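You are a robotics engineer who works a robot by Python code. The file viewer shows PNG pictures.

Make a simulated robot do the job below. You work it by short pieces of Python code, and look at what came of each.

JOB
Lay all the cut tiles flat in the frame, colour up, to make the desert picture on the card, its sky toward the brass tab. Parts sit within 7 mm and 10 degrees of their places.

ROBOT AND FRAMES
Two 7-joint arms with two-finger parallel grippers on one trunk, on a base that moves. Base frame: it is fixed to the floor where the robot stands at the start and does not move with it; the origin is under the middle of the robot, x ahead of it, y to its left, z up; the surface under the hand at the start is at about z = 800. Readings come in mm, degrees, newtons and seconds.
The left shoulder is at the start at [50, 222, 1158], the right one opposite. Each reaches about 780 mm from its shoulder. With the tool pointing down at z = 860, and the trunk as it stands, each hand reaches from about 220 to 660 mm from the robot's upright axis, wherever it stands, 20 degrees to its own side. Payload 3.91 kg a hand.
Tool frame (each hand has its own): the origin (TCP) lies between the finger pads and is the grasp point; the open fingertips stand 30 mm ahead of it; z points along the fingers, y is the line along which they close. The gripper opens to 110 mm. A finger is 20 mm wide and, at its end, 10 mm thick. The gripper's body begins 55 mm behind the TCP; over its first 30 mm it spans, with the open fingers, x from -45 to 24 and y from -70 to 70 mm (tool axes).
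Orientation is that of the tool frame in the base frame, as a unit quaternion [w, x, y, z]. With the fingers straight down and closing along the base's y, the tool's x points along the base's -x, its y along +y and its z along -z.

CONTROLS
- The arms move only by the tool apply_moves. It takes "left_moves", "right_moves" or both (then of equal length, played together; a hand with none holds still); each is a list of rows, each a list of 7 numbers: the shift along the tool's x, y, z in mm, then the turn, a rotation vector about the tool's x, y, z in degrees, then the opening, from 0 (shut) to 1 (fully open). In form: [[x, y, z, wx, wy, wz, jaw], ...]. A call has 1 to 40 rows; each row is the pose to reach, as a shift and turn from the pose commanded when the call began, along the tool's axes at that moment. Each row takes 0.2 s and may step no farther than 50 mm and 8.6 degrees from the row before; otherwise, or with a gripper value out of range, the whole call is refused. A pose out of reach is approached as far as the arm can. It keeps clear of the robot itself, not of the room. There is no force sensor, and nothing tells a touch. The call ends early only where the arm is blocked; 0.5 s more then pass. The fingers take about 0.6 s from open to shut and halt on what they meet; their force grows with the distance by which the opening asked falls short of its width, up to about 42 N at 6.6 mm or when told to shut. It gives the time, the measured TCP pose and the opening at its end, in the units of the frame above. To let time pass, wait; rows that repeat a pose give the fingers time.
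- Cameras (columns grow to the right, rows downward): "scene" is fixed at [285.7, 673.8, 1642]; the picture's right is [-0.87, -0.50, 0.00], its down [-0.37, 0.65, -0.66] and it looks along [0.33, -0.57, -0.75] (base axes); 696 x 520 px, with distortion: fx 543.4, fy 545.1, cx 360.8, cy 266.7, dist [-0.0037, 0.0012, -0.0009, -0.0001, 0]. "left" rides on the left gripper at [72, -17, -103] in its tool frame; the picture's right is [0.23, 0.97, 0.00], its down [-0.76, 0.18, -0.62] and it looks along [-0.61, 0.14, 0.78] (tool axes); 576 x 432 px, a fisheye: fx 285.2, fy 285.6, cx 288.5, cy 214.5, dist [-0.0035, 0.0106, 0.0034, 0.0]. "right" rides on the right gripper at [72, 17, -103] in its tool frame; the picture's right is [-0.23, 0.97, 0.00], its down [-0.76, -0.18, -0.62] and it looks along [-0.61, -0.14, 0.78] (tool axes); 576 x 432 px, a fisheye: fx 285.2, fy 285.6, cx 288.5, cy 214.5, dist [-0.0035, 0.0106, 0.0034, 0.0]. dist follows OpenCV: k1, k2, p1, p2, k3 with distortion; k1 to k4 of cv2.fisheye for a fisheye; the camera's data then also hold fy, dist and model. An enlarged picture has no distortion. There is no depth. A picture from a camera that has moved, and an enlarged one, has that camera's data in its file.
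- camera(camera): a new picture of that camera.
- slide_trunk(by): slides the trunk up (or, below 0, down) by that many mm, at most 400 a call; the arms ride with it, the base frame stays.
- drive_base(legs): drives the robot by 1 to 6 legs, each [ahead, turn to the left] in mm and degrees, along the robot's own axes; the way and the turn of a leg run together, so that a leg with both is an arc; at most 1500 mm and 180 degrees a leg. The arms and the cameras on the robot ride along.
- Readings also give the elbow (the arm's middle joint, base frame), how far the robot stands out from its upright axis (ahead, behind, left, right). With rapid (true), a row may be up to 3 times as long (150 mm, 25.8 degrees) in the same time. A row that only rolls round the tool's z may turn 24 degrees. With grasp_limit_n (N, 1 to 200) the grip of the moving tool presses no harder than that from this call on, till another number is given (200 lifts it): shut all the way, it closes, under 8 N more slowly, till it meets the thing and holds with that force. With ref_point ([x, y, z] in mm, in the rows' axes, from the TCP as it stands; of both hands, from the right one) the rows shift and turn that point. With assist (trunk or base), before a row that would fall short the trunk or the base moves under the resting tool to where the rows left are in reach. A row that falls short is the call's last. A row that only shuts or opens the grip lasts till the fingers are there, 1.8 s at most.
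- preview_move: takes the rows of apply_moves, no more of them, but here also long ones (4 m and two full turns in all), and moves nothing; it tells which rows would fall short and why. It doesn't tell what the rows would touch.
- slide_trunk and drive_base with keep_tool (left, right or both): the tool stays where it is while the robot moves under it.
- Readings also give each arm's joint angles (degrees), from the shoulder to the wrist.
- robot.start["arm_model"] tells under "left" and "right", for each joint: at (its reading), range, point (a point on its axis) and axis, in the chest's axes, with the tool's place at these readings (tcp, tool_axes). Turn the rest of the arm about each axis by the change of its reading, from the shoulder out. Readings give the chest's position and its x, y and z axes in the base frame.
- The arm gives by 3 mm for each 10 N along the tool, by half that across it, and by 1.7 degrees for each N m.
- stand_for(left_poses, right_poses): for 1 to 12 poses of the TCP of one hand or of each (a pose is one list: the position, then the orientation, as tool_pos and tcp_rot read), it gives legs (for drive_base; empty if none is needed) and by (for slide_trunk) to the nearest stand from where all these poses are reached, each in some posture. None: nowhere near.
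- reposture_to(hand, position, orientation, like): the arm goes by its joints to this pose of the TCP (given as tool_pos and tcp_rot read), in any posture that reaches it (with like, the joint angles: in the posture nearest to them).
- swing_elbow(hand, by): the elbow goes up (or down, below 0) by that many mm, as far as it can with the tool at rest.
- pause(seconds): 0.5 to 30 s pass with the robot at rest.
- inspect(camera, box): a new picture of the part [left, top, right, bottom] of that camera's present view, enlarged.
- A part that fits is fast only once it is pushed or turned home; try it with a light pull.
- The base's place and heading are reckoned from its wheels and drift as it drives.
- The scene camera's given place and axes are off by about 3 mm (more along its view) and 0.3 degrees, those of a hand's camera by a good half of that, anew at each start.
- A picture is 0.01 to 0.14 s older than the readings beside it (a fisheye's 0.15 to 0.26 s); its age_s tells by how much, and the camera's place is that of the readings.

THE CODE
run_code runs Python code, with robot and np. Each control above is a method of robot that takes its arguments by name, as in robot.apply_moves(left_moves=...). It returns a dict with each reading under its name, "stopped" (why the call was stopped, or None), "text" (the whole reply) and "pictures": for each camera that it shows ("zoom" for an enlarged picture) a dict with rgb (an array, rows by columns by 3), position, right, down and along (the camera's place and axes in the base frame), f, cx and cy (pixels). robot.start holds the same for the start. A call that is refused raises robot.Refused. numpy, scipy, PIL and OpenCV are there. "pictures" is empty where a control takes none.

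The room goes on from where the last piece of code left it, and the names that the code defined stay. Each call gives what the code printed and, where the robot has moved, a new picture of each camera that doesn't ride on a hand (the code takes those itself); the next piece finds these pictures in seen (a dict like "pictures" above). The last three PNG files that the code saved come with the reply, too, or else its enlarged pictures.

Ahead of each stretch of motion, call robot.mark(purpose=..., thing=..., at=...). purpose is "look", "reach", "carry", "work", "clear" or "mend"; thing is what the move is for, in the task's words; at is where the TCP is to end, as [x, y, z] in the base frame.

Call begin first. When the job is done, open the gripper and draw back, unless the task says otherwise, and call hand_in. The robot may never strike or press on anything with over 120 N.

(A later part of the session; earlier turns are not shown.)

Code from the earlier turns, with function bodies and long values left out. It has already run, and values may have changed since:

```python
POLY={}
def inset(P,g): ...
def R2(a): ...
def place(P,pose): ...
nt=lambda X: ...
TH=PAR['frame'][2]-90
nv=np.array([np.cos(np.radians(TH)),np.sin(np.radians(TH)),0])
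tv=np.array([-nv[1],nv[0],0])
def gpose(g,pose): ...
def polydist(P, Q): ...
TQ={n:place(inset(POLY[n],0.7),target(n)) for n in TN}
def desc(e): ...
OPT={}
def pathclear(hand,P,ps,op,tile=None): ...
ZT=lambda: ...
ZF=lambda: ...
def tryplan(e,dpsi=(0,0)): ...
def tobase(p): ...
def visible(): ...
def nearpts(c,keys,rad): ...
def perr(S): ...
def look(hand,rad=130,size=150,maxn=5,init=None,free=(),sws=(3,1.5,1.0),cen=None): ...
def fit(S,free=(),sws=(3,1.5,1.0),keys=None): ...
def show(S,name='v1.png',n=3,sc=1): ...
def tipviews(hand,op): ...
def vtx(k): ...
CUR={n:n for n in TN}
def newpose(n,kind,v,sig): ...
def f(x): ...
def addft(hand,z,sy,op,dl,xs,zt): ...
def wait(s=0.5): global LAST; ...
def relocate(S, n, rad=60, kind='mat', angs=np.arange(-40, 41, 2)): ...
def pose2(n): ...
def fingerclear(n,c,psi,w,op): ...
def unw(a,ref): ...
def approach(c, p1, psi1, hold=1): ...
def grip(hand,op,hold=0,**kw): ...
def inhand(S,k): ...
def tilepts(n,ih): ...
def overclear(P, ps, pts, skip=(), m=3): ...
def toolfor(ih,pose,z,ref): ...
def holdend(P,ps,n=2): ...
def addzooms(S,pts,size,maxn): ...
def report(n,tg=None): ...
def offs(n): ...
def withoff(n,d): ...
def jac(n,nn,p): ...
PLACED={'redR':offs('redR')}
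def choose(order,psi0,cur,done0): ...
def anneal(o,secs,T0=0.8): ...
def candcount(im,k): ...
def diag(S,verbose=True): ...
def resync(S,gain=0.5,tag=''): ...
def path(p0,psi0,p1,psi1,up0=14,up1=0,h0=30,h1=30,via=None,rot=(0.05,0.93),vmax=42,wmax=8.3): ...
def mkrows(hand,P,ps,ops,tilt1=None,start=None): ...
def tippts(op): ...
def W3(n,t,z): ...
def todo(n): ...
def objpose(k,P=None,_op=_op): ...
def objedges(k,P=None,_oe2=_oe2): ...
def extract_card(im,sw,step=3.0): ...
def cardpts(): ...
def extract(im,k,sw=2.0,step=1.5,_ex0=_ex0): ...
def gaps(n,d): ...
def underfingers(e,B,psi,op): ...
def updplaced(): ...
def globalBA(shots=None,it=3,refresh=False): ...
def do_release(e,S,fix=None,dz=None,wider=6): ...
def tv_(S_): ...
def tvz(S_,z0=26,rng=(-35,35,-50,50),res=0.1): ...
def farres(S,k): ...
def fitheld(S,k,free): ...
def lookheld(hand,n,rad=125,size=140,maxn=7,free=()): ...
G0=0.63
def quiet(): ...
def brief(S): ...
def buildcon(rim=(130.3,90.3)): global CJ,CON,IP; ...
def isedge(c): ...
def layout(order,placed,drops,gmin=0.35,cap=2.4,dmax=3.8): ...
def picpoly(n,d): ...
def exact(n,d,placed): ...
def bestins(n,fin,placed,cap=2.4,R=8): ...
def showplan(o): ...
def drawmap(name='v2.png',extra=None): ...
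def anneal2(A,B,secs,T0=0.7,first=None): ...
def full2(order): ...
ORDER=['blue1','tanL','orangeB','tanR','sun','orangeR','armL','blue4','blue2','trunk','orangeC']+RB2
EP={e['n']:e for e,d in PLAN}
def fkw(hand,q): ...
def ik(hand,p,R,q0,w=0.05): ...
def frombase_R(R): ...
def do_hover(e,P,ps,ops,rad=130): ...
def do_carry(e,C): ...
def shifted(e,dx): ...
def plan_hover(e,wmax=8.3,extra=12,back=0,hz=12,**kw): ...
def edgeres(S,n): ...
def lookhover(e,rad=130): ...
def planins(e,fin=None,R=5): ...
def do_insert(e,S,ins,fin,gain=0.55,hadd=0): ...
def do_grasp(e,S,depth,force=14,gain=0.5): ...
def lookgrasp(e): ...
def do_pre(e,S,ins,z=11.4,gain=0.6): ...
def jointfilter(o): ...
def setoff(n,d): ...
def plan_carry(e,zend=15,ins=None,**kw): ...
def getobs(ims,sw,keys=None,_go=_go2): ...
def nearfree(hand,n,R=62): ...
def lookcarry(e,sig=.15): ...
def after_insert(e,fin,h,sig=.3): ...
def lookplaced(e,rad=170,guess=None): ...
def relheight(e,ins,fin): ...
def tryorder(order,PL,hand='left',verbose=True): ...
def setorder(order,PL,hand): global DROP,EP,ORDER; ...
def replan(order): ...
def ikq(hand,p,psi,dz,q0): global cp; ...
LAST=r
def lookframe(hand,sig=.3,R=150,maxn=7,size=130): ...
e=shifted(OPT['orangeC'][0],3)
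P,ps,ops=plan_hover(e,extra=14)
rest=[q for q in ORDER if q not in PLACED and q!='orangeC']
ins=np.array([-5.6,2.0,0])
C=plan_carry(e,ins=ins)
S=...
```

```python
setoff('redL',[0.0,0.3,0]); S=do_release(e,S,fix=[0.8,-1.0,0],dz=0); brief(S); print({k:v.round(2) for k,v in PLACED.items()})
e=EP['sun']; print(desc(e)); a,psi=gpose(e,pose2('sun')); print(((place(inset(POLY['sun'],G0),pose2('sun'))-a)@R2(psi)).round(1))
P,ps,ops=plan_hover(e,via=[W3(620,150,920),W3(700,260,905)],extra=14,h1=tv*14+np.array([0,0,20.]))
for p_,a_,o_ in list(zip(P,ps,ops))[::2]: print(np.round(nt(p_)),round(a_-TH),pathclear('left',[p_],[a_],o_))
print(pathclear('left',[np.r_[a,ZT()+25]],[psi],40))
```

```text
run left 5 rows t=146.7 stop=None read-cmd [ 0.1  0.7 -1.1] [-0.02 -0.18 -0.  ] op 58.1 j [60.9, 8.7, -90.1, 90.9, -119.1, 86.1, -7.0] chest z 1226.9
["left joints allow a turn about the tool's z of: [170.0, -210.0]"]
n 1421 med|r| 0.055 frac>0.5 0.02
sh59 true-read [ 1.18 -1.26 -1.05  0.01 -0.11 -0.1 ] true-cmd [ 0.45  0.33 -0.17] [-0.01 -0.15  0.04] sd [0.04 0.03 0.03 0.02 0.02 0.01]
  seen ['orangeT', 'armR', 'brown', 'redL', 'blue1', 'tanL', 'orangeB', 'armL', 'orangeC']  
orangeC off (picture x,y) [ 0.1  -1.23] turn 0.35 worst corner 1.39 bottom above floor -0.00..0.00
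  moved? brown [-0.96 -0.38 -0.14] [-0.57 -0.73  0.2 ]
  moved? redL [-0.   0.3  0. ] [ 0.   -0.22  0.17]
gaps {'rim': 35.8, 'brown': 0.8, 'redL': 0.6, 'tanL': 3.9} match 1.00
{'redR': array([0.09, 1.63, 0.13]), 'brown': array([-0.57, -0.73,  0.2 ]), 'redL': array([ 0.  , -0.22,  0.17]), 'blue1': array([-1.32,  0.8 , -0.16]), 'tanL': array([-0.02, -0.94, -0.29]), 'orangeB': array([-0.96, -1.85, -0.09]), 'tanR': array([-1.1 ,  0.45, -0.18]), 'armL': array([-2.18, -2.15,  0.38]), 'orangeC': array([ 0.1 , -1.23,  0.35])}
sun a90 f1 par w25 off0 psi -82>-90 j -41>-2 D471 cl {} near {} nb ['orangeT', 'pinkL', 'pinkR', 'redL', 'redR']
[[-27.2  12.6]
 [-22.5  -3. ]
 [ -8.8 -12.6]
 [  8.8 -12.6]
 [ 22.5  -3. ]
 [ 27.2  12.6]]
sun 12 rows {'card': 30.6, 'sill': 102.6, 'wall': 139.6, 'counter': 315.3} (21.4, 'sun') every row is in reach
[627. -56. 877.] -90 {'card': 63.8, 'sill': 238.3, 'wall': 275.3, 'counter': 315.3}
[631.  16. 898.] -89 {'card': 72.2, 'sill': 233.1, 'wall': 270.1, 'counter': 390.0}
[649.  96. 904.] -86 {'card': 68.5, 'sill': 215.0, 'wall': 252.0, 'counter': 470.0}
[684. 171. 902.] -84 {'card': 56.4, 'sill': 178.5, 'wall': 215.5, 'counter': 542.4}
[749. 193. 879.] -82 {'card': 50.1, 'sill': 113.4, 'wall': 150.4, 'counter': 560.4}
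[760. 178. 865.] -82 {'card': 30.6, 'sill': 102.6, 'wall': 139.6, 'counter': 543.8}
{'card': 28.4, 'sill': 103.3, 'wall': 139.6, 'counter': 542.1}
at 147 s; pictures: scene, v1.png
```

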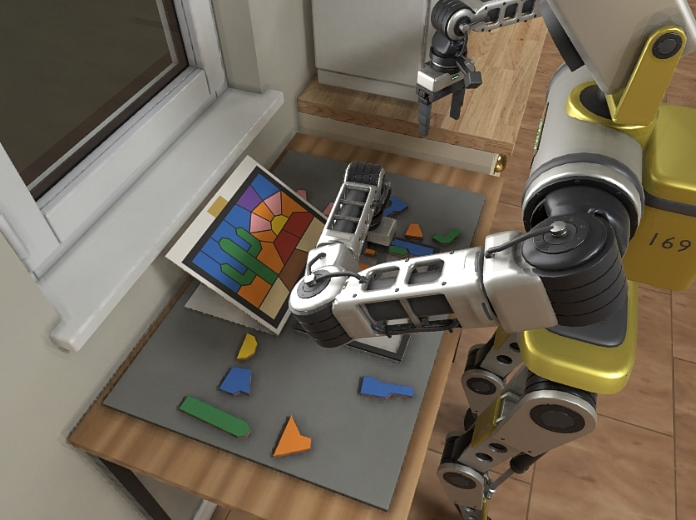

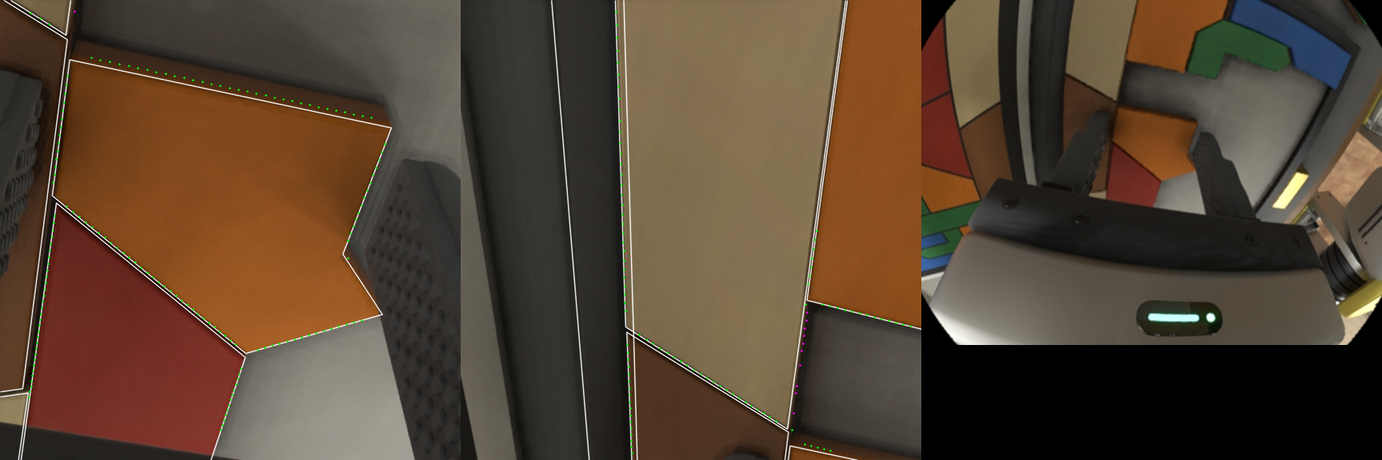

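```python
assert e['hok']; S=do_hover(e,P,ps,ops); print(S['ok'],LAST['left_opening'])
if S['ok']:
    S=do_grasp(e,S,4.0); ins=np.array([-0.3,5.0,0]); print(exact('sun',ins,PLACED)); C=plan_carry(e,ins=ins,h0=tv*10-nv*8+np.array([0,0,25.]),via=[W3(660,190,900)])
brief(S)
```

```text
run left 12 rows t=149.2 stop=None read-cmd [-0.4  1.6 -2.1] [-0.15  0.39 -0.08] op 39.4 j [64.4, 35.7, -83.0, 78.5, -108.6, 78.2, -39.0] chest z 1226.9
["left joints allow a turn about the tool's z of: [130.0, -240.0]"]
n 429 med|r| 0.071 frac>0.5 0.02
sh60 true-read [ 0.72  0.32 -0.62  0.08  0.04 -0.05] true-cmd [-0.12  1.07 -0.26] [ 0.01  0.15 -0.07] sd [0.03 0.04 0.08 0.04 0.05 0.02]
  seen ['blue4', 'sun', 'tanR']  
tile change [ 0.16 -0.29  0.53] match 1.00
True 39.4
finger room {} move [  0.2  -0.8 -15.8] 0.6
run left 7 rows t=152.4 stop=None read-cmd [-0.9  0.5 -1.3] [-0.12  0.23 -0.2 ] op 24.9 j [63.1, 34.6, -83.5, 76.5, -109.5, 76.4, -39.0] chest z 1226.9
["left joints allow a turn about the tool's z of: [130.0, -240.0]"]
n 214 med|r| 0.055 frac>0.5 0.06
sh61 true-read [ 0.85  0.65 -0.67  0.05 -0.07  0.02] true-cmd [ 0.14  0.   -0.38] [ 0.04  0.04 -0.06] sd [0.05 0.03 0.11 0.05 0.07 0.02]
  seen []  
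depth 4.4 opening 24.9 width 25.1 tile moved [-0.05 -0.03  0.45] match 0.00
{'rim': 47.69771685530819, 'redR': 4.643698995324641}
sun 10 rows {'card': 18.0, 'sill': 102.2, 'wall': 139.2, 'counter': 397.4} (11.9, 'redR') every row is in reach tilt [0.04 0.03 0.  ] ins [-0.3  5.   0. ]
at 152 s; pictures: scene, v1.png
```

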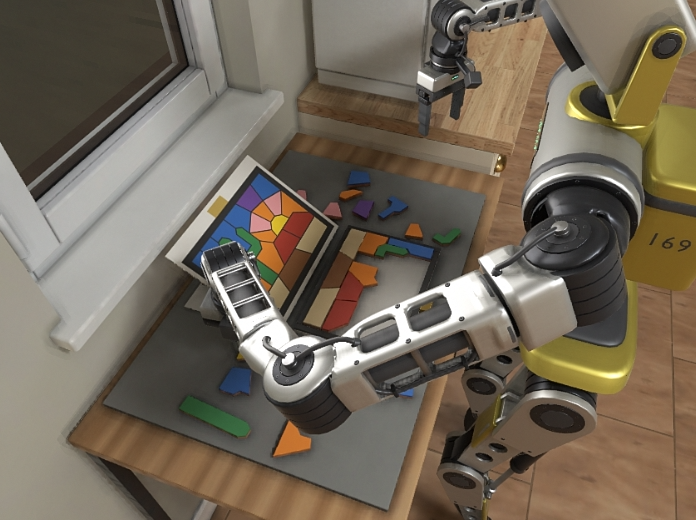

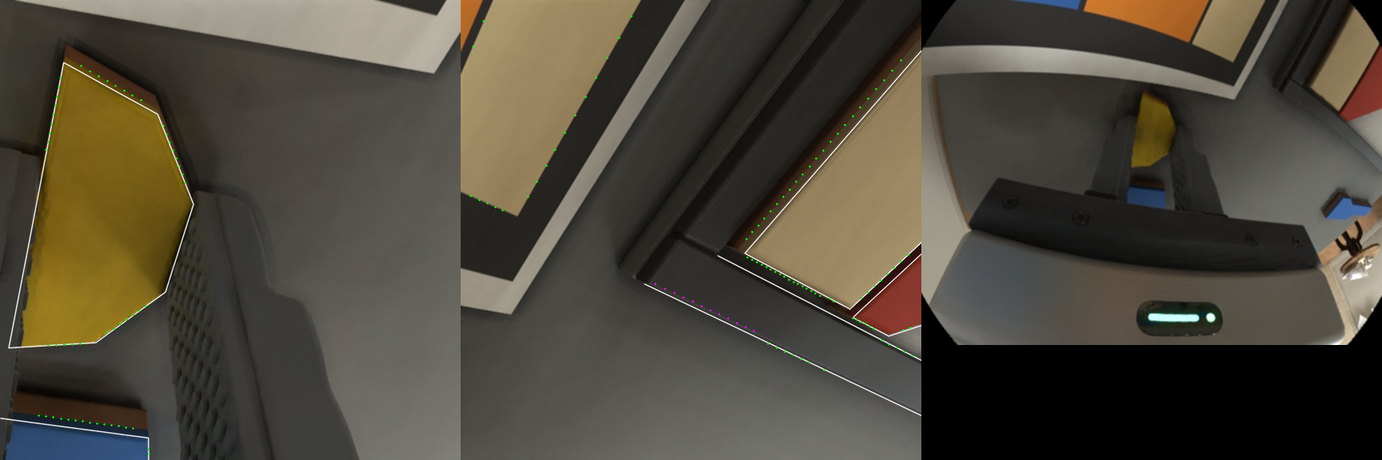

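```python
S=do_carry(e,C); print(exact('sun',ins,PLACED))
if min(exact('sun',ins,PLACED).values())>2.8 and not np.any(S['slip']):
    setoff('redR',[0.1,1.0,0.1]) if False else None
    S=do_insert(e,S,ins,[-0.3,-2.6,0],gain=0.55)
show(S,sc=0.6); print({k:v.round(2) for k,v in PLACED.items()})
```

```text
run left 10 rows t=154.6 stop=None read-cmd [-1.3  0.1 -0.2] [0.02 0.22 0.07] op 24.9 j [58.9, 26.2, -89.6, 110.9, -120.5, 87.9, -5.3] chest z 1226.9
["left joints allow a turn about the tool's z of: [180.0, -200.0]"]
n 1023 med|r| 0.058 frac>0.5 0.04
sh62 true-read [ 0.32 -0.93  0.42  0.36 -0.    0.03] true-cmd [-0.98 -0.61  0.63] [0.47 0.36 0.25] sd [0.05 0.07 0.04 0.04 0.03 0.02]
  no slip (0.15)
  seen ['redR', 'brown', 'redL', 'tanR', 'orangeC', 'sun']  
sun off (picture x,y) [-0.4   6.24] turn 0.24 worst corner 6.37 bottom above floor 15.33..15.85
{'rim': 47.69771685530819, 'redR': 4.719421060796444}
insert [-0.3  5.   0. ] {'rim': 47.7, 'redR': 4.7} final [-0.3 -2.6  0. ] height 6.3 ['redL', 'redR']
run left 11 rows t=157.4 stop=None read-cmd [0.9 0.6 0.1] [-0.47  0.18  0.07] op 24.9 j [58.5, 26.0, -89.7, 108.3, -121.0, 86.0, -7.4] chest z 1226.9
["left joints allow a turn about the tool's z of: [170.0, -210.0]"]
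n 640 med|r| 0.064 frac>0.5 0.01
sh63 true-read [ 0.28 -0.67  0.04  0.07 -0.1  -0.02] true-cmd [ 0.47 -0.3   0.1 ] [-0.21  0.02  0.15] sd [0.04 0.04 0.05 0.03 0.03 0.01]
  no slip (0.14)
  seen ['redR', 'brown', 'redL', 'tanR', 'orangeC'] POOR {'redR': 0.0, 'redL': 0.5, 'tanR': 0.0}
sun off (picture x,y) [-0.8  -2.98] turn 0.15 worst corner 3.15 bottom above floor 6.27..6.46
  moved? redL [-0.08 -0.46  0.08] [-0.39 -1.53 -0.54]
error to aim [-0.5  -0.38  0.15] gaps {'rim': 48.2, 'redR': -3.2, 'redL': -0.2}
{'redR': array([0.09, 1.55, 0.05]), 'brown': array([-0.57, -0.73,  0.2 ]), 'redL': array([-0.39, -1.53, -0.54]), 'blue1': array([-1.32,  0.8 , -0.16]), 'tanL': array([-0.02, -0.94, -0.29]), 'orangeB': array([-0.96, -1.85, -0.09]), 'tanR': array([-1.1 ,  0.45, -0.18]), 'armL': array([-2.18, -2.15,  0.38]), 'orangeC': array([-0.13, -1.08,  0.38])}
at 157 s; pictures: scene, v1.png
```

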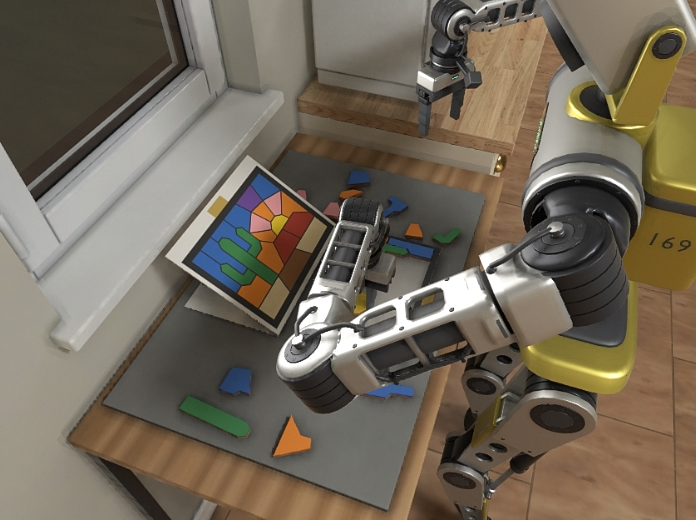

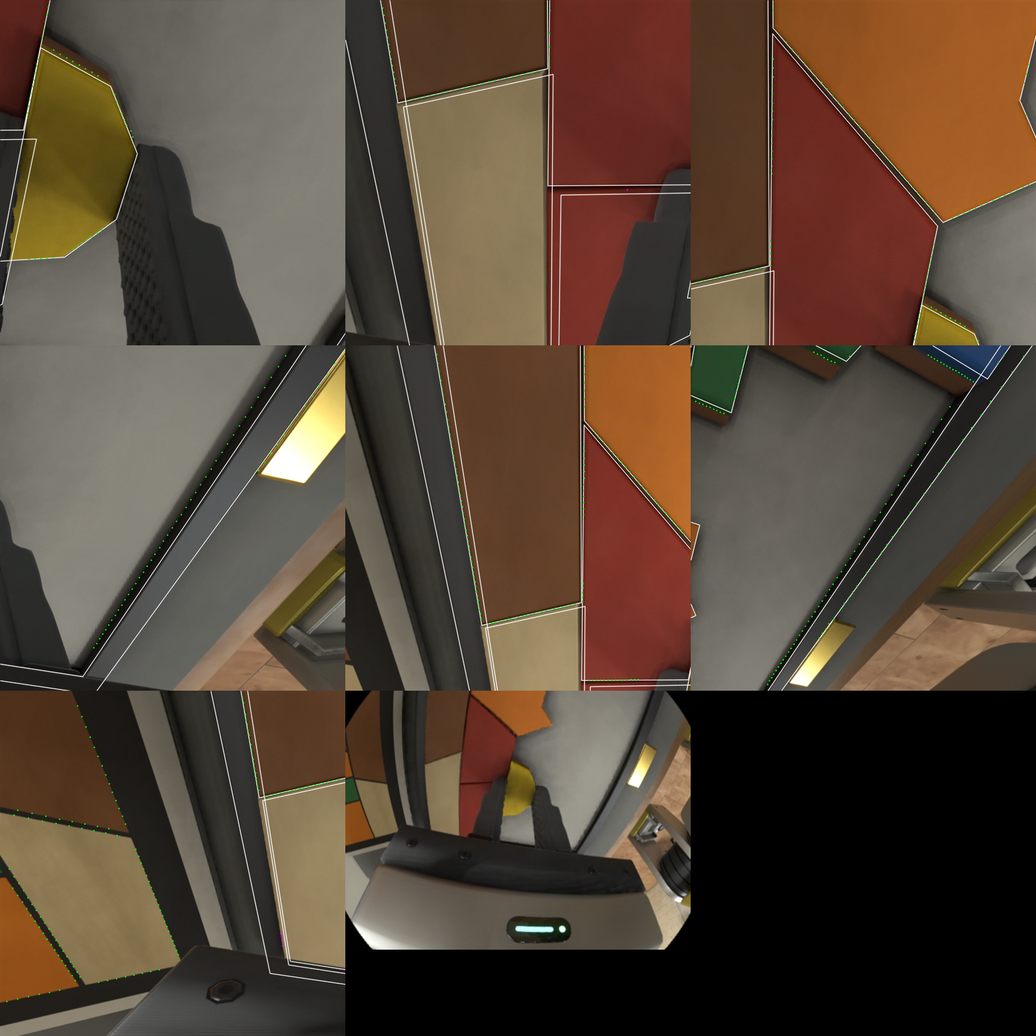

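```python
setoff('redR',[0.1,-1.6,0]); setoff('tanR',[-1.2,-0.6,0]); PUSH=set()
def nearfree(hand,n,R=50):
    Q=TQ[n]; return [CUR[q] for q in PLACED if q!=n and min(polydist(TQ[q],Q).min(),polydist(Q,TQ[q]).min())<R]
S=do_release(e,S,fix=[-0.4,-2.2,0],dz=0); show(S,sc=0.6); print({k:v.round(2) for k,v in PLACED.items()})
```

```text
run left 5 rows t=158.7 stop=None read-cmd [-0.7  1.5  0.1] [-0.29 -0.   -0.04] op 31.6 j [58.5, 26.3, -89.7, 108.5, -121.0, 85.9, -7.4] chest z 1226.9
["left joints allow a turn about the tool's z of: [170.0, -210.0]"]
n 1221 med|r| 0.045 frac>0.5 0.02
sh64 true-read [ 1.58 -0.81 -0.45  0.04 -0.11  0.02] true-cmd [ 0.38  0.92 -0.09] [-0.11 -0.11  0.11] sd [0.04 0.05 0.04 0.02 0.02 0.01]
  seen ['redR', 'brown', 'redL', 'tanR', 'orangeC', 'sun'] POOR {'redR': 0.37}
sun off (picture x,y) [ 0.36 -2.77] turn -0.45 worst corner 3.00 bottom above floor 0.00..0.00
  moved? redR [ 0.1 -1.6  0. ] [ 0.1  -1.91  0.11]
  moved? brown [-0.57 -0.73  0.2 ] [-0.24 -0.66  0.31]
  moved? tanR [-1.2 -0.6  0. ] [-1.2  -1.01  0.1 ]
gaps {'rim': 47.1, 'redR': 0.2, 'redL': 0.3} match 1.00
{'redR': array([ 0.1 , -1.91,  0.11]), 'brown': array([-0.24, -0.66,  0.31]), 'redL': array([-0.12, -1.55, -0.7 ]), 'blue1': array([-1.32,  0.8 , -0.16]), 'tanL': array([-0.02, -0.94, -0.29]), 'orangeB': array([-0.96, -1.85, -0.09]), 'tanR': array([-1.2 , -1.01,  0.1 ]), 'armL': array([-2.18, -2.15,  0.38]), 'orangeC': array([ 0.09, -1.04,  0.32]), 'sun': array([ 0.36, -2.77, -0.45])}
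at 159 s; pictures: scene, v1.png
```

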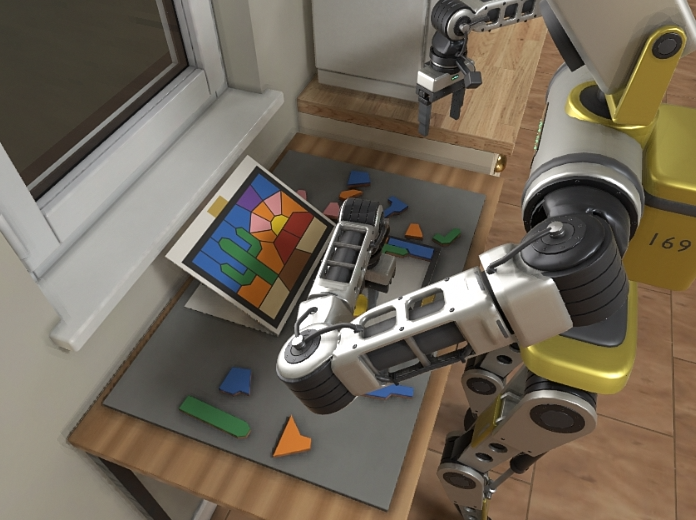

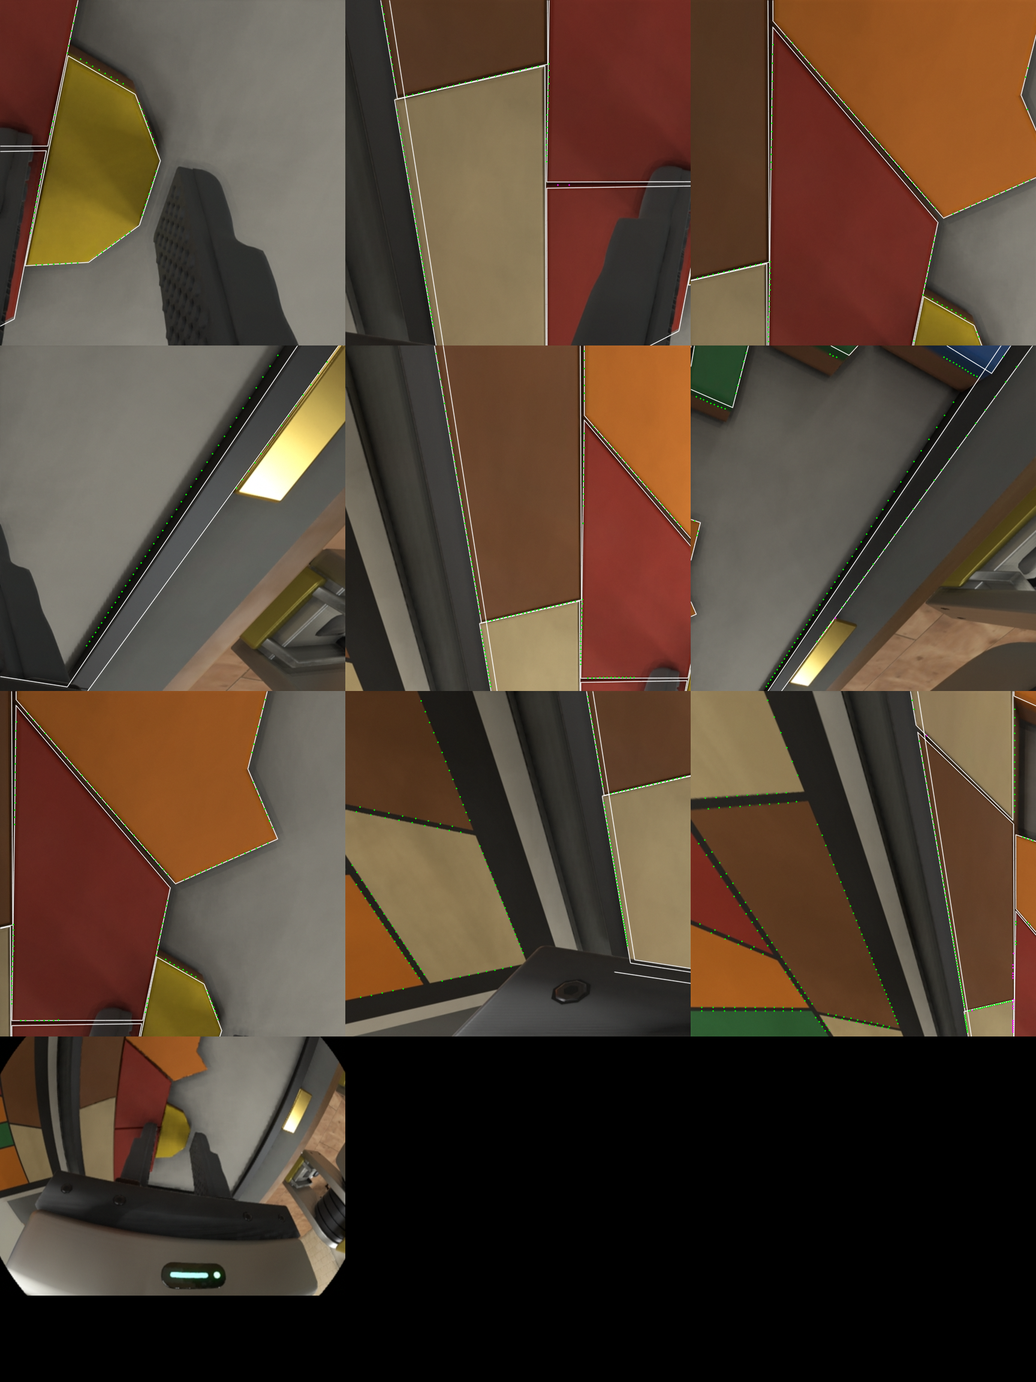

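```python
PLp={}
setorder([q for q in ORDER if q not in PLACED],PLACED,'left')
e=EP['orangeR']
def gshape(e):
    a,psi=gpose(e,pose2(e['n'])); return ((place(inset(POLY[e['n']],G0),pose2(e['n']))-a)@R2(psi)).round(1).tolist()
for o_ in OPT['orangeR'][:3]: print(desc(o_),gshape(o_))
print(picpoly('orangeR',np.zeros(3)).round(1).tolist(),picpoly('sun',np.zeros(3)).round(1).tolist())
ins,fin=planins(e)
for y in(2,4,6,8,10):
    b=max((min(exact('orangeR',np.array([x,y,0]),PLACED).values()),x) for x in np.arange(-4,1,.1)); print(y,np.round(b,2))
```

```text
23.2  orangeR*(-88>-0 2.4) blue4(11>-167 2.4) blue2*(-171>-0 2.2) trunk*(-5>0 1.8) blue3(154>90 2.1) purple(92>90 2.4) blue5(100>72 2.0) orangeL*(53>51 2.2) armR*(69>-0 2.1) pinkR*(-104>-60 2.4) orangeT*(9>82 2.4) pinkL*(84>192 2.4)
orangeR a120 f1 vtx w62 off0 psi -149>-60 j -107>21 D353 cl {} near {} nb ['pinkR', 'redR'] rim [[29.0, -14.9], [13.6, -6.0], [3.7, 31.0], [-32.0, -30.9], [25.3, -30.9]]
orangeR a0 f1 vtx w49 off-1 psi 92>-180 j 133>-96 D344 cl {} near {} nb ['pinkR', 'sun'] rim [[-12.1, 20.1], [-12.1, 2.3], [-39.3, -24.8], [32.1, -24.8], [3.5, 24.8]]
orangeR a0 f-1 vtx w49 off-1 psi -88>-0 j -47>84 D344 cl {} near {} nb ['pinkR', 'sun'] rim [[12.1, -20.1], [12.1, -2.3], [39.3, 24.8], [-32.1, 24.8], [-3.5, -24.8]]
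[[84.5, -11.4], [102.3, -11.4], [129.4, -38.5], [129.4, 32.9], [79.7, 4.3]] [[83.2, -11.4], [78.5, 4.2], [64.8, 13.9], [47.2, 13.9], [33.5, 4.2], [28.8, -11.4]]
room {'orangeR': 2.4, 'blue4': 2.4, 'blue2': 2.2, 'trunk': 1.8, 'blue3': 2.1, 'purple': 2.4, 'blue5': 2.3, 'orangeL': 2.4, 'armR': 2.1, 'pinkR': 2.4, 'orangeT': 2.4, 'pinkL': 2.4}
final [-0.5 -0.7 -0. ] {'rim': 1.7, 'redR': 1.6, 'sun': 1.1} LP ins [-1.2  6.3 -0. ] best ins [-1.2  6.6 -0. ] {'rim': 2.4, 'sun': 2.4} path 1.1
2 [ 1.73 -0.6 ]
4 [ 2.02 -0.9 ]
6 [ 2.31 -1.2 ]
8 [ 2.6 -1.5]
10 [ 2.89 -1.8 ]
at 159 s; pictures: none, as the robot has not moved
```

```python
print(desc(e)); P,ps,ops=plan_hover(e,extra=14)
assert e['hok']; S=do_hover(e,P,ps,ops); print(S['ok'],LAST['left_opening'])
if S['ok']:
    S=do_grasp(e,S,3.9); ins=np.array([-1.5,8.0,0]); C=plan_carry(e,ins=ins)
brief(S)
```

```text
orangeR a0 f-1 vtx w49 off-1 psi -88>-0 j -47>84 D344 cl {} near {} nb ['pinkR', 'sun'] rim
orangeR 11 rows {'card': 96.8, 'sill': 255.6, 'wall': 292.6, 'counter': 398.8} (12.0, 'orangeR') every row is in reach
run left 11 rows t=161.0 stop=None read-cmd [ 1.3  1.3 -0.9] [-0.09  0.07 -0.37] op 63.4 j [57.6, 72.7, -87.3, 112.2, -110.3, 67.9, -45.7] chest z 1225.6
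["left joints allow a turn about the tool's z of: [120.0, -220.0]"]
n 268 med|r| 0.037 frac>0.5 0.00
sh65 true-read [-0.38  0.04  0.21 -0.01 -0.19  0.03] true-cmd [ 1.17  1.21 -0.39] [-0.08 -0.14 -0.25] sd [0.1  0.18 0.15 0.1  0.08 0.06]
  seen ['trunk', 'orangeR']  
tile change [-0.05 -0.05  0.02] match 1.00
True 63.4
finger room {} move [ -0.6  -0.7 -15.7] 0.1
run left 7 rows t=164.2 stop=None read-cmd [ 0.1  0.7 -1.8] [-0.09  0.07 -0.39] op 49.0 j [56.0, 71.3, -88.0, 110.5, -112.0, 66.0, -45.1] chest z 1225.6
["left joints allow a turn about the tool's z of: [130.0, -220.0]"]
n 196 med|r| 0.035 frac>0.5 0.00
sh66 true-read [ 0.82  0.79 -0.1  -0.01 -0.16  0.01] true-cmd [ 1.09 -0.57 -0.44] [ 0.03 -0.01 -0.15] sd [0.09 0.17 0.16 0.09 0.09 0.08]
  seen ['trunk', 'orangeR']  
depth 4.3 opening 49.0 width 49.5 tile moved [ 0.83 -0.07  0.15] match 1.00
orangeR 16 rows {'card': 91.3, 'sill': 217.9, 'wall': 254.9, 'counter': 485.0} (11.2, 'rim') every row is in reach tilt [0.01 0.03 0.  ] ins [-1.5  8.   0. ]
at 164 s; pictures: scene, v1.png
```

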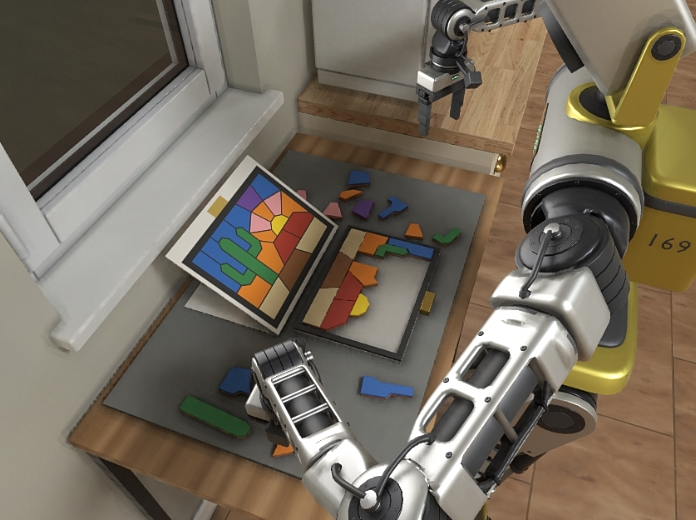

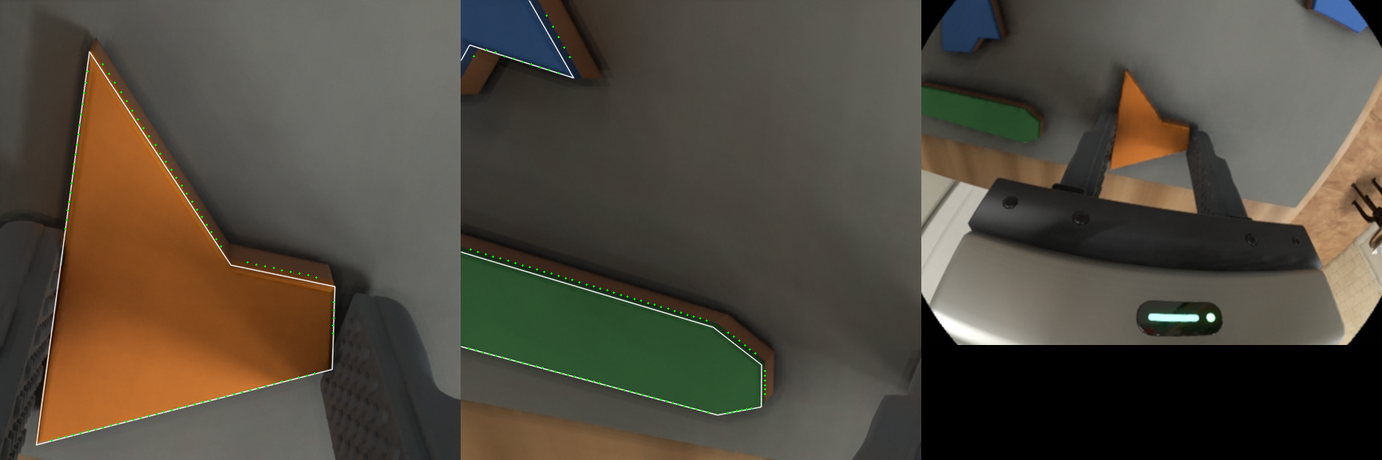

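```python
S=do_carry(e,C); brief(S); print({k:v.round(2) for k,v in PLACED.items()}); print(exact('orangeR',ins,PLACED)); _,fin=planins(e)
```

```text
run left 16 rows t=167.6 stop=None read-cmd [-0.1 -0.2 -1.7] [-0.04  0.32 -0.1 ] op 49.0 j [52.0, 35.0, -82.1, 115.5, -123.7, 90.1, 77.9] chest z 1227.7
["left joints allow a turn about the tool's z of: [270.0, -120.0]"]
n 1262 med|r| 0.103 frac>0.5 0.09
sh67 true-read [ 0.5  -0.48  1.35  0.13  0.12 -0.1 ] true-cmd [ 1.05 -0.15 -0.15] [ 0.05  0.4  -0.  ] sd [0.05 0.04 0.04 0.02 0.03 0.01]
  no slip (0.12)
  seen ['blue2', 'redR', 'brown', 'redL', 'blue1', 'tanL', 'tanR', 'armL', 'orangeC', 'sun', 'orangeR'] POOR {'brown': 0.45}
orangeR off (picture x,y) [-1.75  7.23] turn -0.00 worst corner 7.44 bottom above floor 14.64..15.12
  moved? redR [ 0.1  -1.91  0.11] [-0.44 -2.11 -0.1 ]
  moved? redL [-0.12 -1.55 -0.7 ] [ 0.2  -1.55 -0.44]
{'redR': array([-0.44, -2.11, -0.1 ]), 'brown': array([-0.24, -0.66,  0.31]), 'redL': array([ 0.2 , -1.55, -0.44]), 'blue1': array([-1.32,  0.8 , -0.16]), 'tanL': array([-0.02, -0.94, -0.29]), 'orangeB': array([-0.96, -1.85, -0.09]), 'tanR': array([-1.32, -1.19, -0.13]), 'armL': array([-2.18, -2.15,  0.38]), 'orangeC': array([ 0.09, -1.04,  0.32]), 'sun': array([ 0.65, -2.88, -0.39])}
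{'rim': 2.680000000000007, 'sun': 2.351199982644421}
room {'orangeR': 2.2, 'blue4': 2.4, 'blue2': 2.2, 'trunk': 1.8, 'blue3': 2.1, 'purple': 2.4, 'blue5': 2.3, 'orangeL': 2.4, 'armR': 2.1, 'pinkR': 2.4, 'orangeT': 2.4, 'pinkL': 2.4}
final [-0.4 -0.7 -0. ] {'rim': 1.6, 'redR': 2.2, 'sun': 0.9} LP ins [-1.1  6.3 -0. ] best ins [-1.2  7.3 -0. ] {'rim': 2.4, 'sun': 2.4} path 0.9
at 168 s; pictures: scene, v1.png
```

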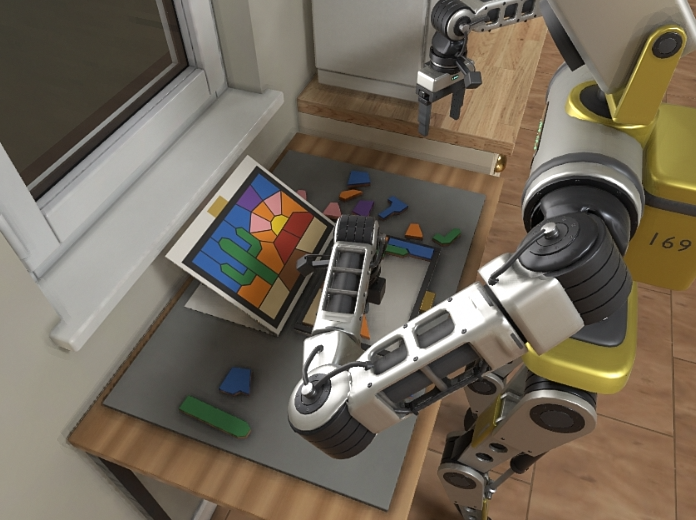

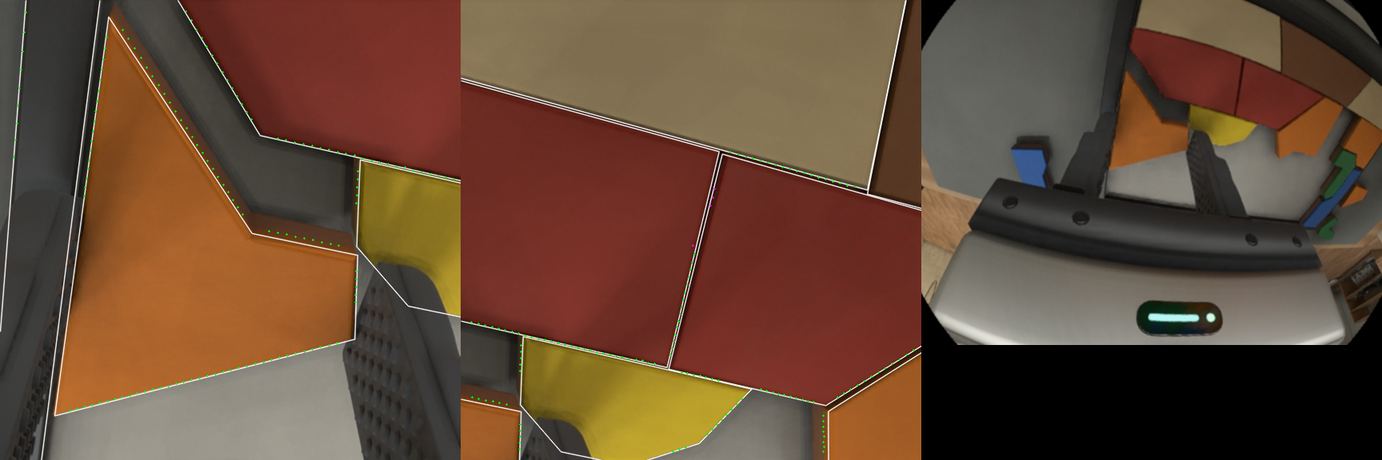

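```python
ins=np.array([-0.7,7.5,0]); fin=np.array([-0.3,-1.4,0]); print(exact('orangeR',ins,PLACED),exact('orangeR',fin,PLACED))
S=do_insert(e,S,ins,fin,gain=0.55); brief(S)
```

```text
{'rim': 1.8799999999999955, 'sun': 2.9730034934648955} {'rim': 1.4800000000000182, 'redR': 1.8547068728337839, 'sun': 0.7891926474850002}
insert [-0.7  7.5  0. ] {'rim': 1.9, 'sun': 3.0} final [-0.3 -1.4  0. ] height 6.2 ['rim', 'sun']
run left 11 rows t=170.4 stop=None read-cmd [ 0.6 -0.9 -0.2] [-0.12 -0.15 -0.1 ] op 49.0 j [51.7, 34.9, -82.2, 113.3, -124.4, 88.4, 76.1] chest z 1227.7
["left joints allow a turn about the tool's z of: [260.0, -130.0]"]
n 1121 med|r| 0.092 frac>0.5 0.09
sh68 true-read [ 0.2  -0.41 -0.91  0.07  0.05 -0.04] true-cmd [ 0.33  0.28 -0.1 ] [-0.11  0.   -0.02] sd [0.06 0.04 0.04 0.02 0.03 0.01]
  no slip (0.14)
  seen ['redR', 'brown', 'redL', 'blue1', 'tanL', 'tanR', 'armL', 'orangeC', 'sun', 'orangeR'] POOR {'brown': 0.52, 'tanR': 0.65}
orangeR off (picture x,y) [-0.15 -1.76] turn -0.02 worst corner 1.77 bottom above floor 6.08..6.19
error to aim [ 0.15 -0.36 -0.02] gaps {'rim': 1.3, 'redR': 1.7, 'sun': 0.8}
at 170 s; pictures: scene, v1.png
```

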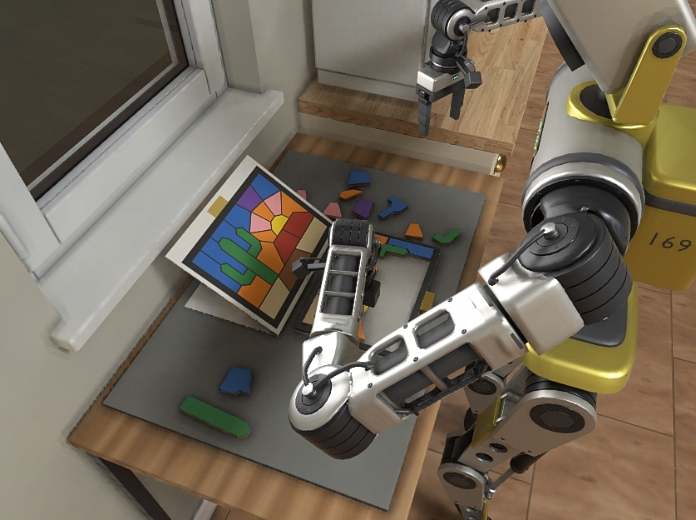

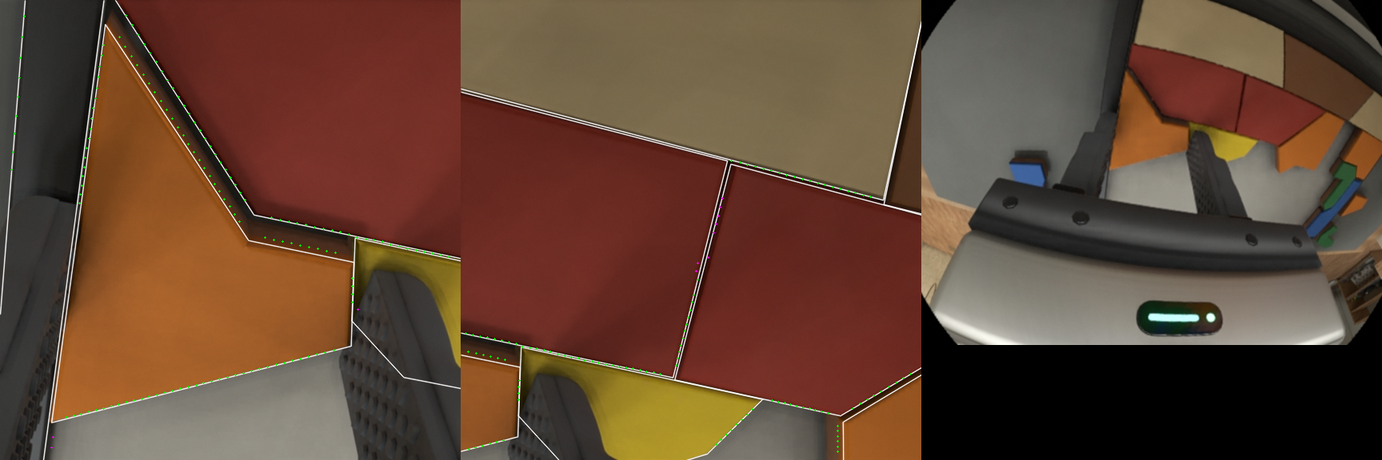

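```python
S=do_release(e,S,fix=[-0.65,-1.7,0],dz=0); brief(S); print({k:v.round(2) for k,v in PLACED.items()})
setorder([q for q in ORDER if q not in PLACED],PLACED,'left')
e=EP['blue4']; print(desc(e),gshape(e)); L=replan(todo('blue4')); print(L['blue4'])
P,ps,ops=plan_hover(e,extra=14,via=[W3(660,220,905)]); a,psi=gpose(e,pose2('blue4')); print(pathclear('left',[np.r_[a,ZT()+25]],[psi],64))
```

```text
run left 5 rows t=171.7 stop=None read-cmd [-2.   0.  -0.2] [ 0.08 -0.14 -0.08] op 55.7 j [51.7, 34.9, -82.2, 113.4, -124.4, 88.5, 76.2] chest z 1227.7
["left joints allow a turn about the tool's z of: [260.0, -130.0]"]
n 1300 med|r| 0.064 frac>0.5 0.09
sh69 true-read [ 0.07  0.36 -1.5   0.06  0.1  -0.02] true-cmd [-0.37  0.21  0.54] [-0.03 -0.01 -0.01] sd [0.06 0.04 0.04 0.02 0.03 0.01]
  seen ['redR', 'brown', 'redL', 'blue1', 'tanL', 'tanR', 'armL', 'orangeC', 'sun', 'orangeR'] POOR {'brown': 0.5}
orangeR off (picture x,y) [-0.22 -1.08] turn -0.27 worst corner 1.23 bottom above floor 0.00..0.01
  moved? tanR [-1.24 -1.35 -0.27] [-1.2  -1.15  0.04]
gaps {'rim': 1.2, 'redR': 2.0, 'sun': 1.0} match 1.00
{'redR': array([-0.3 , -2.3 , -0.05]), 'brown': array([-0.24, -0.66,  0.31]), 'redL': array([ 0.31, -1.66, -0.44]), 'blue1': array([-1.32,  0.8 , -0.16]), 'tanL': array([-0.02, -0.94, -0.29]), 'orangeB': array([-0.96, -1.85, -0.09]), 'tanR': array([-1.2 , -1.15,  0.04]), 'armL': array([-2.18, -2.15,  0.38]), 'orangeC': array([ 0.09, -1.04,  0.32]), 'sun': array([ 0.73, -3.06, -0.43]), 'orangeR': array([-0.22, -1.08, -0.27])}
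20.9  blue4(11>-167 2.4) blue2*(-171>-0 2.2) trunk*(-5>0 1.8) blue3(154>90 2.1) purple(92>90 2.4) blue5(100>72 2.2) orangeL*(53>51 2.3) armR*(69>-0 2.1) pinkR*(-104>-60 2.4) orangeT*(9>82 2.4) pinkL*(84>192 2.4)
blue4 a13 f1 vtx w50 off0 psi 11>-167 j 45>-61 D460 cl {} near {'sun': 2} nb ['armR', 'blue3', 'purple'] [[-0.2, 24.9], [-10.2, 16.9], [-27.1, 20.7], [-16.8, -24.9], [16.3, -24.9], [26.2, 18.9]]
room {'blue4': 2.4, 'blue2': 2.2, 'trunk': 1.8, 'blue3': 2.1, 'purple': 2.4, 'blue5': 2.3, 'orangeL': 2.4, 'armR': 2.1, 'pinkR': 2.4, 'orangeT': 2.4, 'pinkL': 2.4}
(array([-0.18840143,  0.27890466, -0.        ]), array([-0.18840143, -1.27      , -0.        ]), np.float64(2.4))
blue4 10 rows {'card': 56.8, 'sill': 74.2, 'wall': 111.2, 'counter': 486.4} (12.0, 'blue4') every row is in reach
{'card': 63.0, 'sill': 74.2, 'wall': 111.2, 'counter': 649.1}
at 172 s; pictures: scene, v1.png
```

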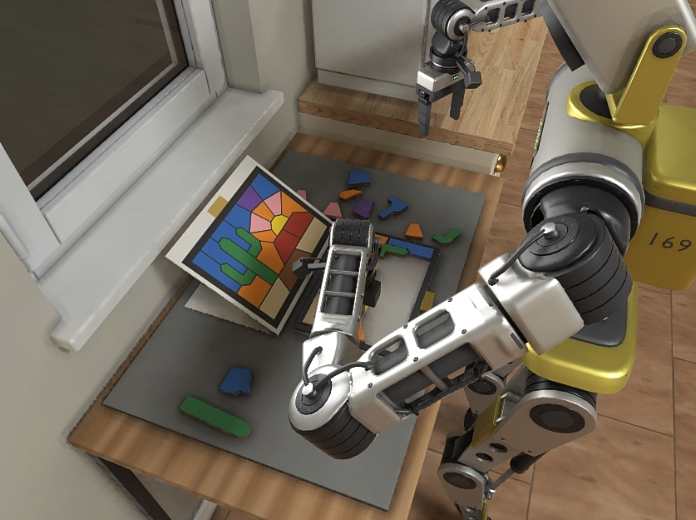

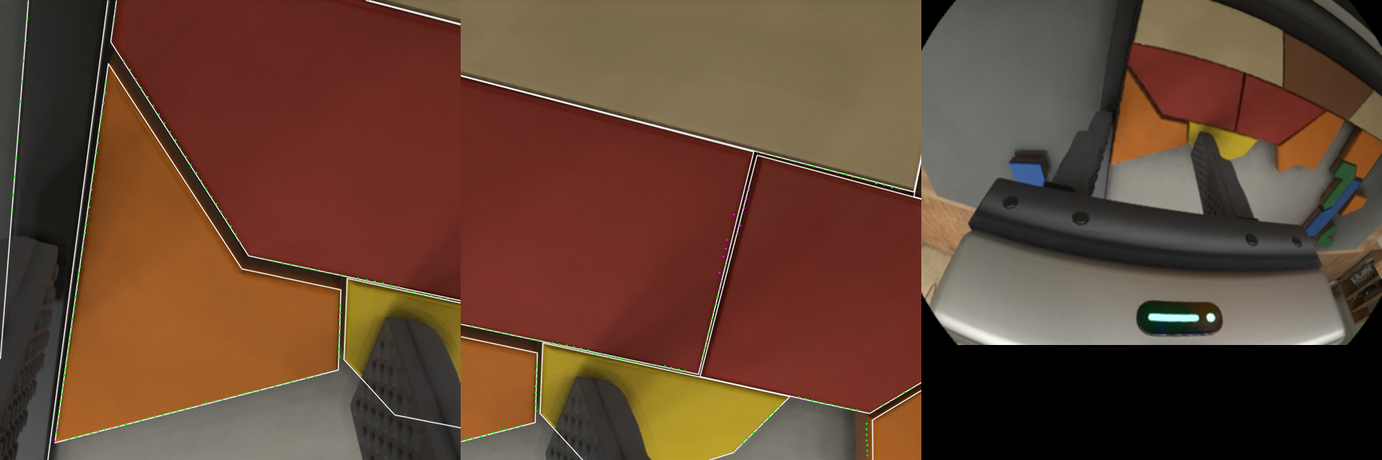

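```python
assert e['hok']; S=do_hover(e,P,ps,ops); print(S['ok'],LAST['left_opening'])
if S['ok']:
    S=do_grasp(e,S,4.6); ins=np.array([-0.2,-2.2,0]); C=plan_carry(e,ins=ins,via=[W3(640,170,895)])
brief(S)
```

```text
run left 10 rows t=173.9 stop=None read-cmd [ 0.5 -1.1  0.5] [ 0.13 -0.09 -0.53] op 63.7 j [57.3, 44.5, -72.9, 82.3, -112.0, 80.5, 46.5] chest z 1227.7
["left joints allow a turn about the tool's z of: [220.0, -130.0]"]
n 430 med|r| 0.029 frac>0.5 0.00
sh70 true-read [ 0.6   1.03 -0.11  0.1  -0.02  0.06] true-cmd [ 0.85 -0.91  1.21] [ 0.27 -0.12 -0.22] sd [0.07 0.09 0.08 0.08 0.07 0.02]
  seen ['trunk', 'blue4']  
tile change [-0.1  -0.03 -0.03] match 1.00
True 63.7
finger room {} move [ -0.5   0.4 -17.2] 0.1
run left 7 rows t=177.0 stop=None read-cmd [-1.3 -0.8 -0.7] [-0.19 -0.27  0.08] op 48.8 j [55.6, 43.9, -73.2, 80.6, -112.8, 78.0, 46.3] chest z 1227.7
["left joints allow a turn about the tool's z of: [220.0, -130.0]"]
n 424 med|r| 0.026 frac>0.5 0.00
sh71 true-read [-0.57 -0.84  0.29  0.15 -0.02  0.03] true-cmd [-0.27 -0.46  0.17] [-0.11 -0.33  0.29] sd [0.05 0.05 0.08 0.05 0.06 0.03]
  seen ['trunk', 'blue4']  
depth 4.4 opening 48.8 width 49.7 tile moved [ 0.13 -0.44  0.03] match 1.00
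blue4 27 rows {'card': 51.6, 'sill': 74.5, 'wall': 111.5, 'counter': 386.9} (20.7, 'sun') every row is in reach tilt [0.1  0.33 0.  ] ins [-0.2 -2.2  0. ]
at 177 s; pictures: scene, v1.png
```

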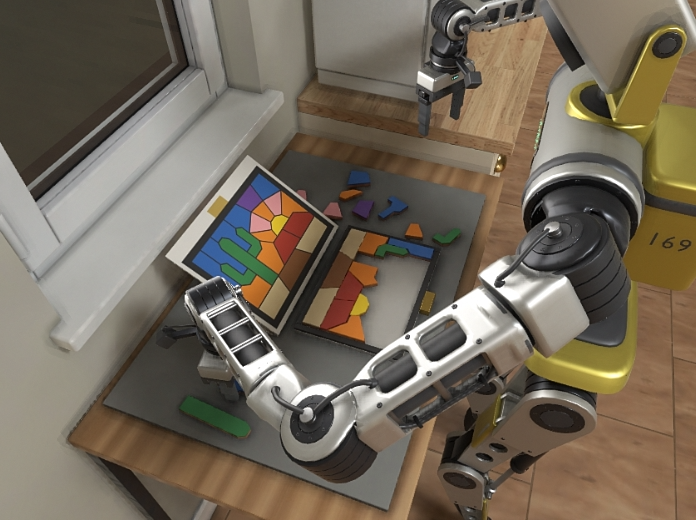

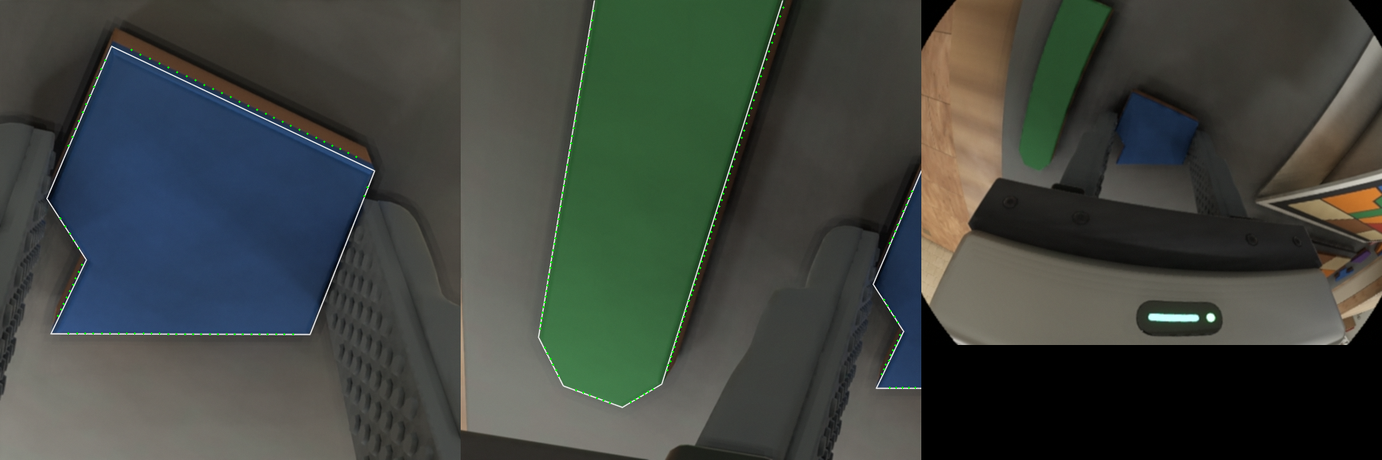

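```python
S=do_carry(e,C); _,fin=planins(e)
if not np.any(S['slip']):
    S=do_insert(e,S,ins,[fin[0],0.9,0],gain=0.55)
brief(S)
```

```text
run left 27 rows t=182.6 stop=None read-cmd [-2.2 -0.  -0.2] [-0.17  0.    0.17] op 48.8 j [64.9, 16.3, -101.2, 114.6, -119.3, 84.5, -64.8] chest z 1225.7
["left joints allow a turn about the tool's z of: [120.0, -260.0]"]
n 1087 med|r| 0.063 frac>0.5 0.07
sh72 true-read [ 0.71  0.42 -0.4  -0.07  0.15  0.42] true-cmd [-0.87 -0.48  0.72] [-0.05  0.07  0.34] sd [0.03 0.06 0.04 0.03 0.04 0.01]
  no slip (0.07)
  seen ['blue1', 'orangeB', 'armL', 'blue4']  
blue4 off (picture x,y) [-0.55 -1.21] turn 0.35 worst corner 1.52 bottom above floor 15.69..15.77
  moved? sun [ 0.73 -3.06 -0.43] [ 0.39 -2.91 -0.47]
room {'blue4': 2.4, 'blue2': 2.2, 'trunk': 1.8, 'blue3': 2.1, 'purple': 2.4, 'blue5': 2.3, 'orangeL': 2.4, 'armR': 2.1, 'pinkR': 2.4, 'orangeT': 2.4, 'pinkL': 2.4}
final [-0.2  0.3 -0. ] {'rim': 0.9} LP ins [-0.2 -1.3 -0. ] best ins [-0.2 -1.2 -0. ] {'rim': 2.4} path 0.9
insert [-0.2 -2.2  0. ] {'rim': 3.4} final [-0.2  0.9  0. ] height 0.4 []
run left 9 rows t=184.9 stop=None read-cmd [-0.9  1.4 -1.8] [-0.04 -0.09 -0.3 ] op 48.8 j [63.5, 16.2, -102.8, 113.5, -121.4, 83.0, -65.3] chest z 1225.7
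["left joints allow a turn about the tool's z of: [120.0, -270.0]"]
n 1013 med|r| 0.078 frac>0.5 0.07
sh73 true-read [ 1.68  0.8  -0.84 -0.08  0.24  0.06] true-cmd [-0.27  0.61  0.24] [-0.01  0.04 -0.09] sd [0.03 0.06 0.04 0.03 0.04 0.02]
  no slip (0.09)
  seen ['blue2', 'orangeT', 'blue1', 'orangeB', 'armL', 'blue4']  
blue4 off (picture x,y) [0.46 1.09] turn -0.09 worst corner 1.23 bottom above floor 0.62..0.66
error to aim [ 0.64  0.19 -0.09] gaps {'rim': 0.0}
at 185 s; pictures: scene, v1.png
```

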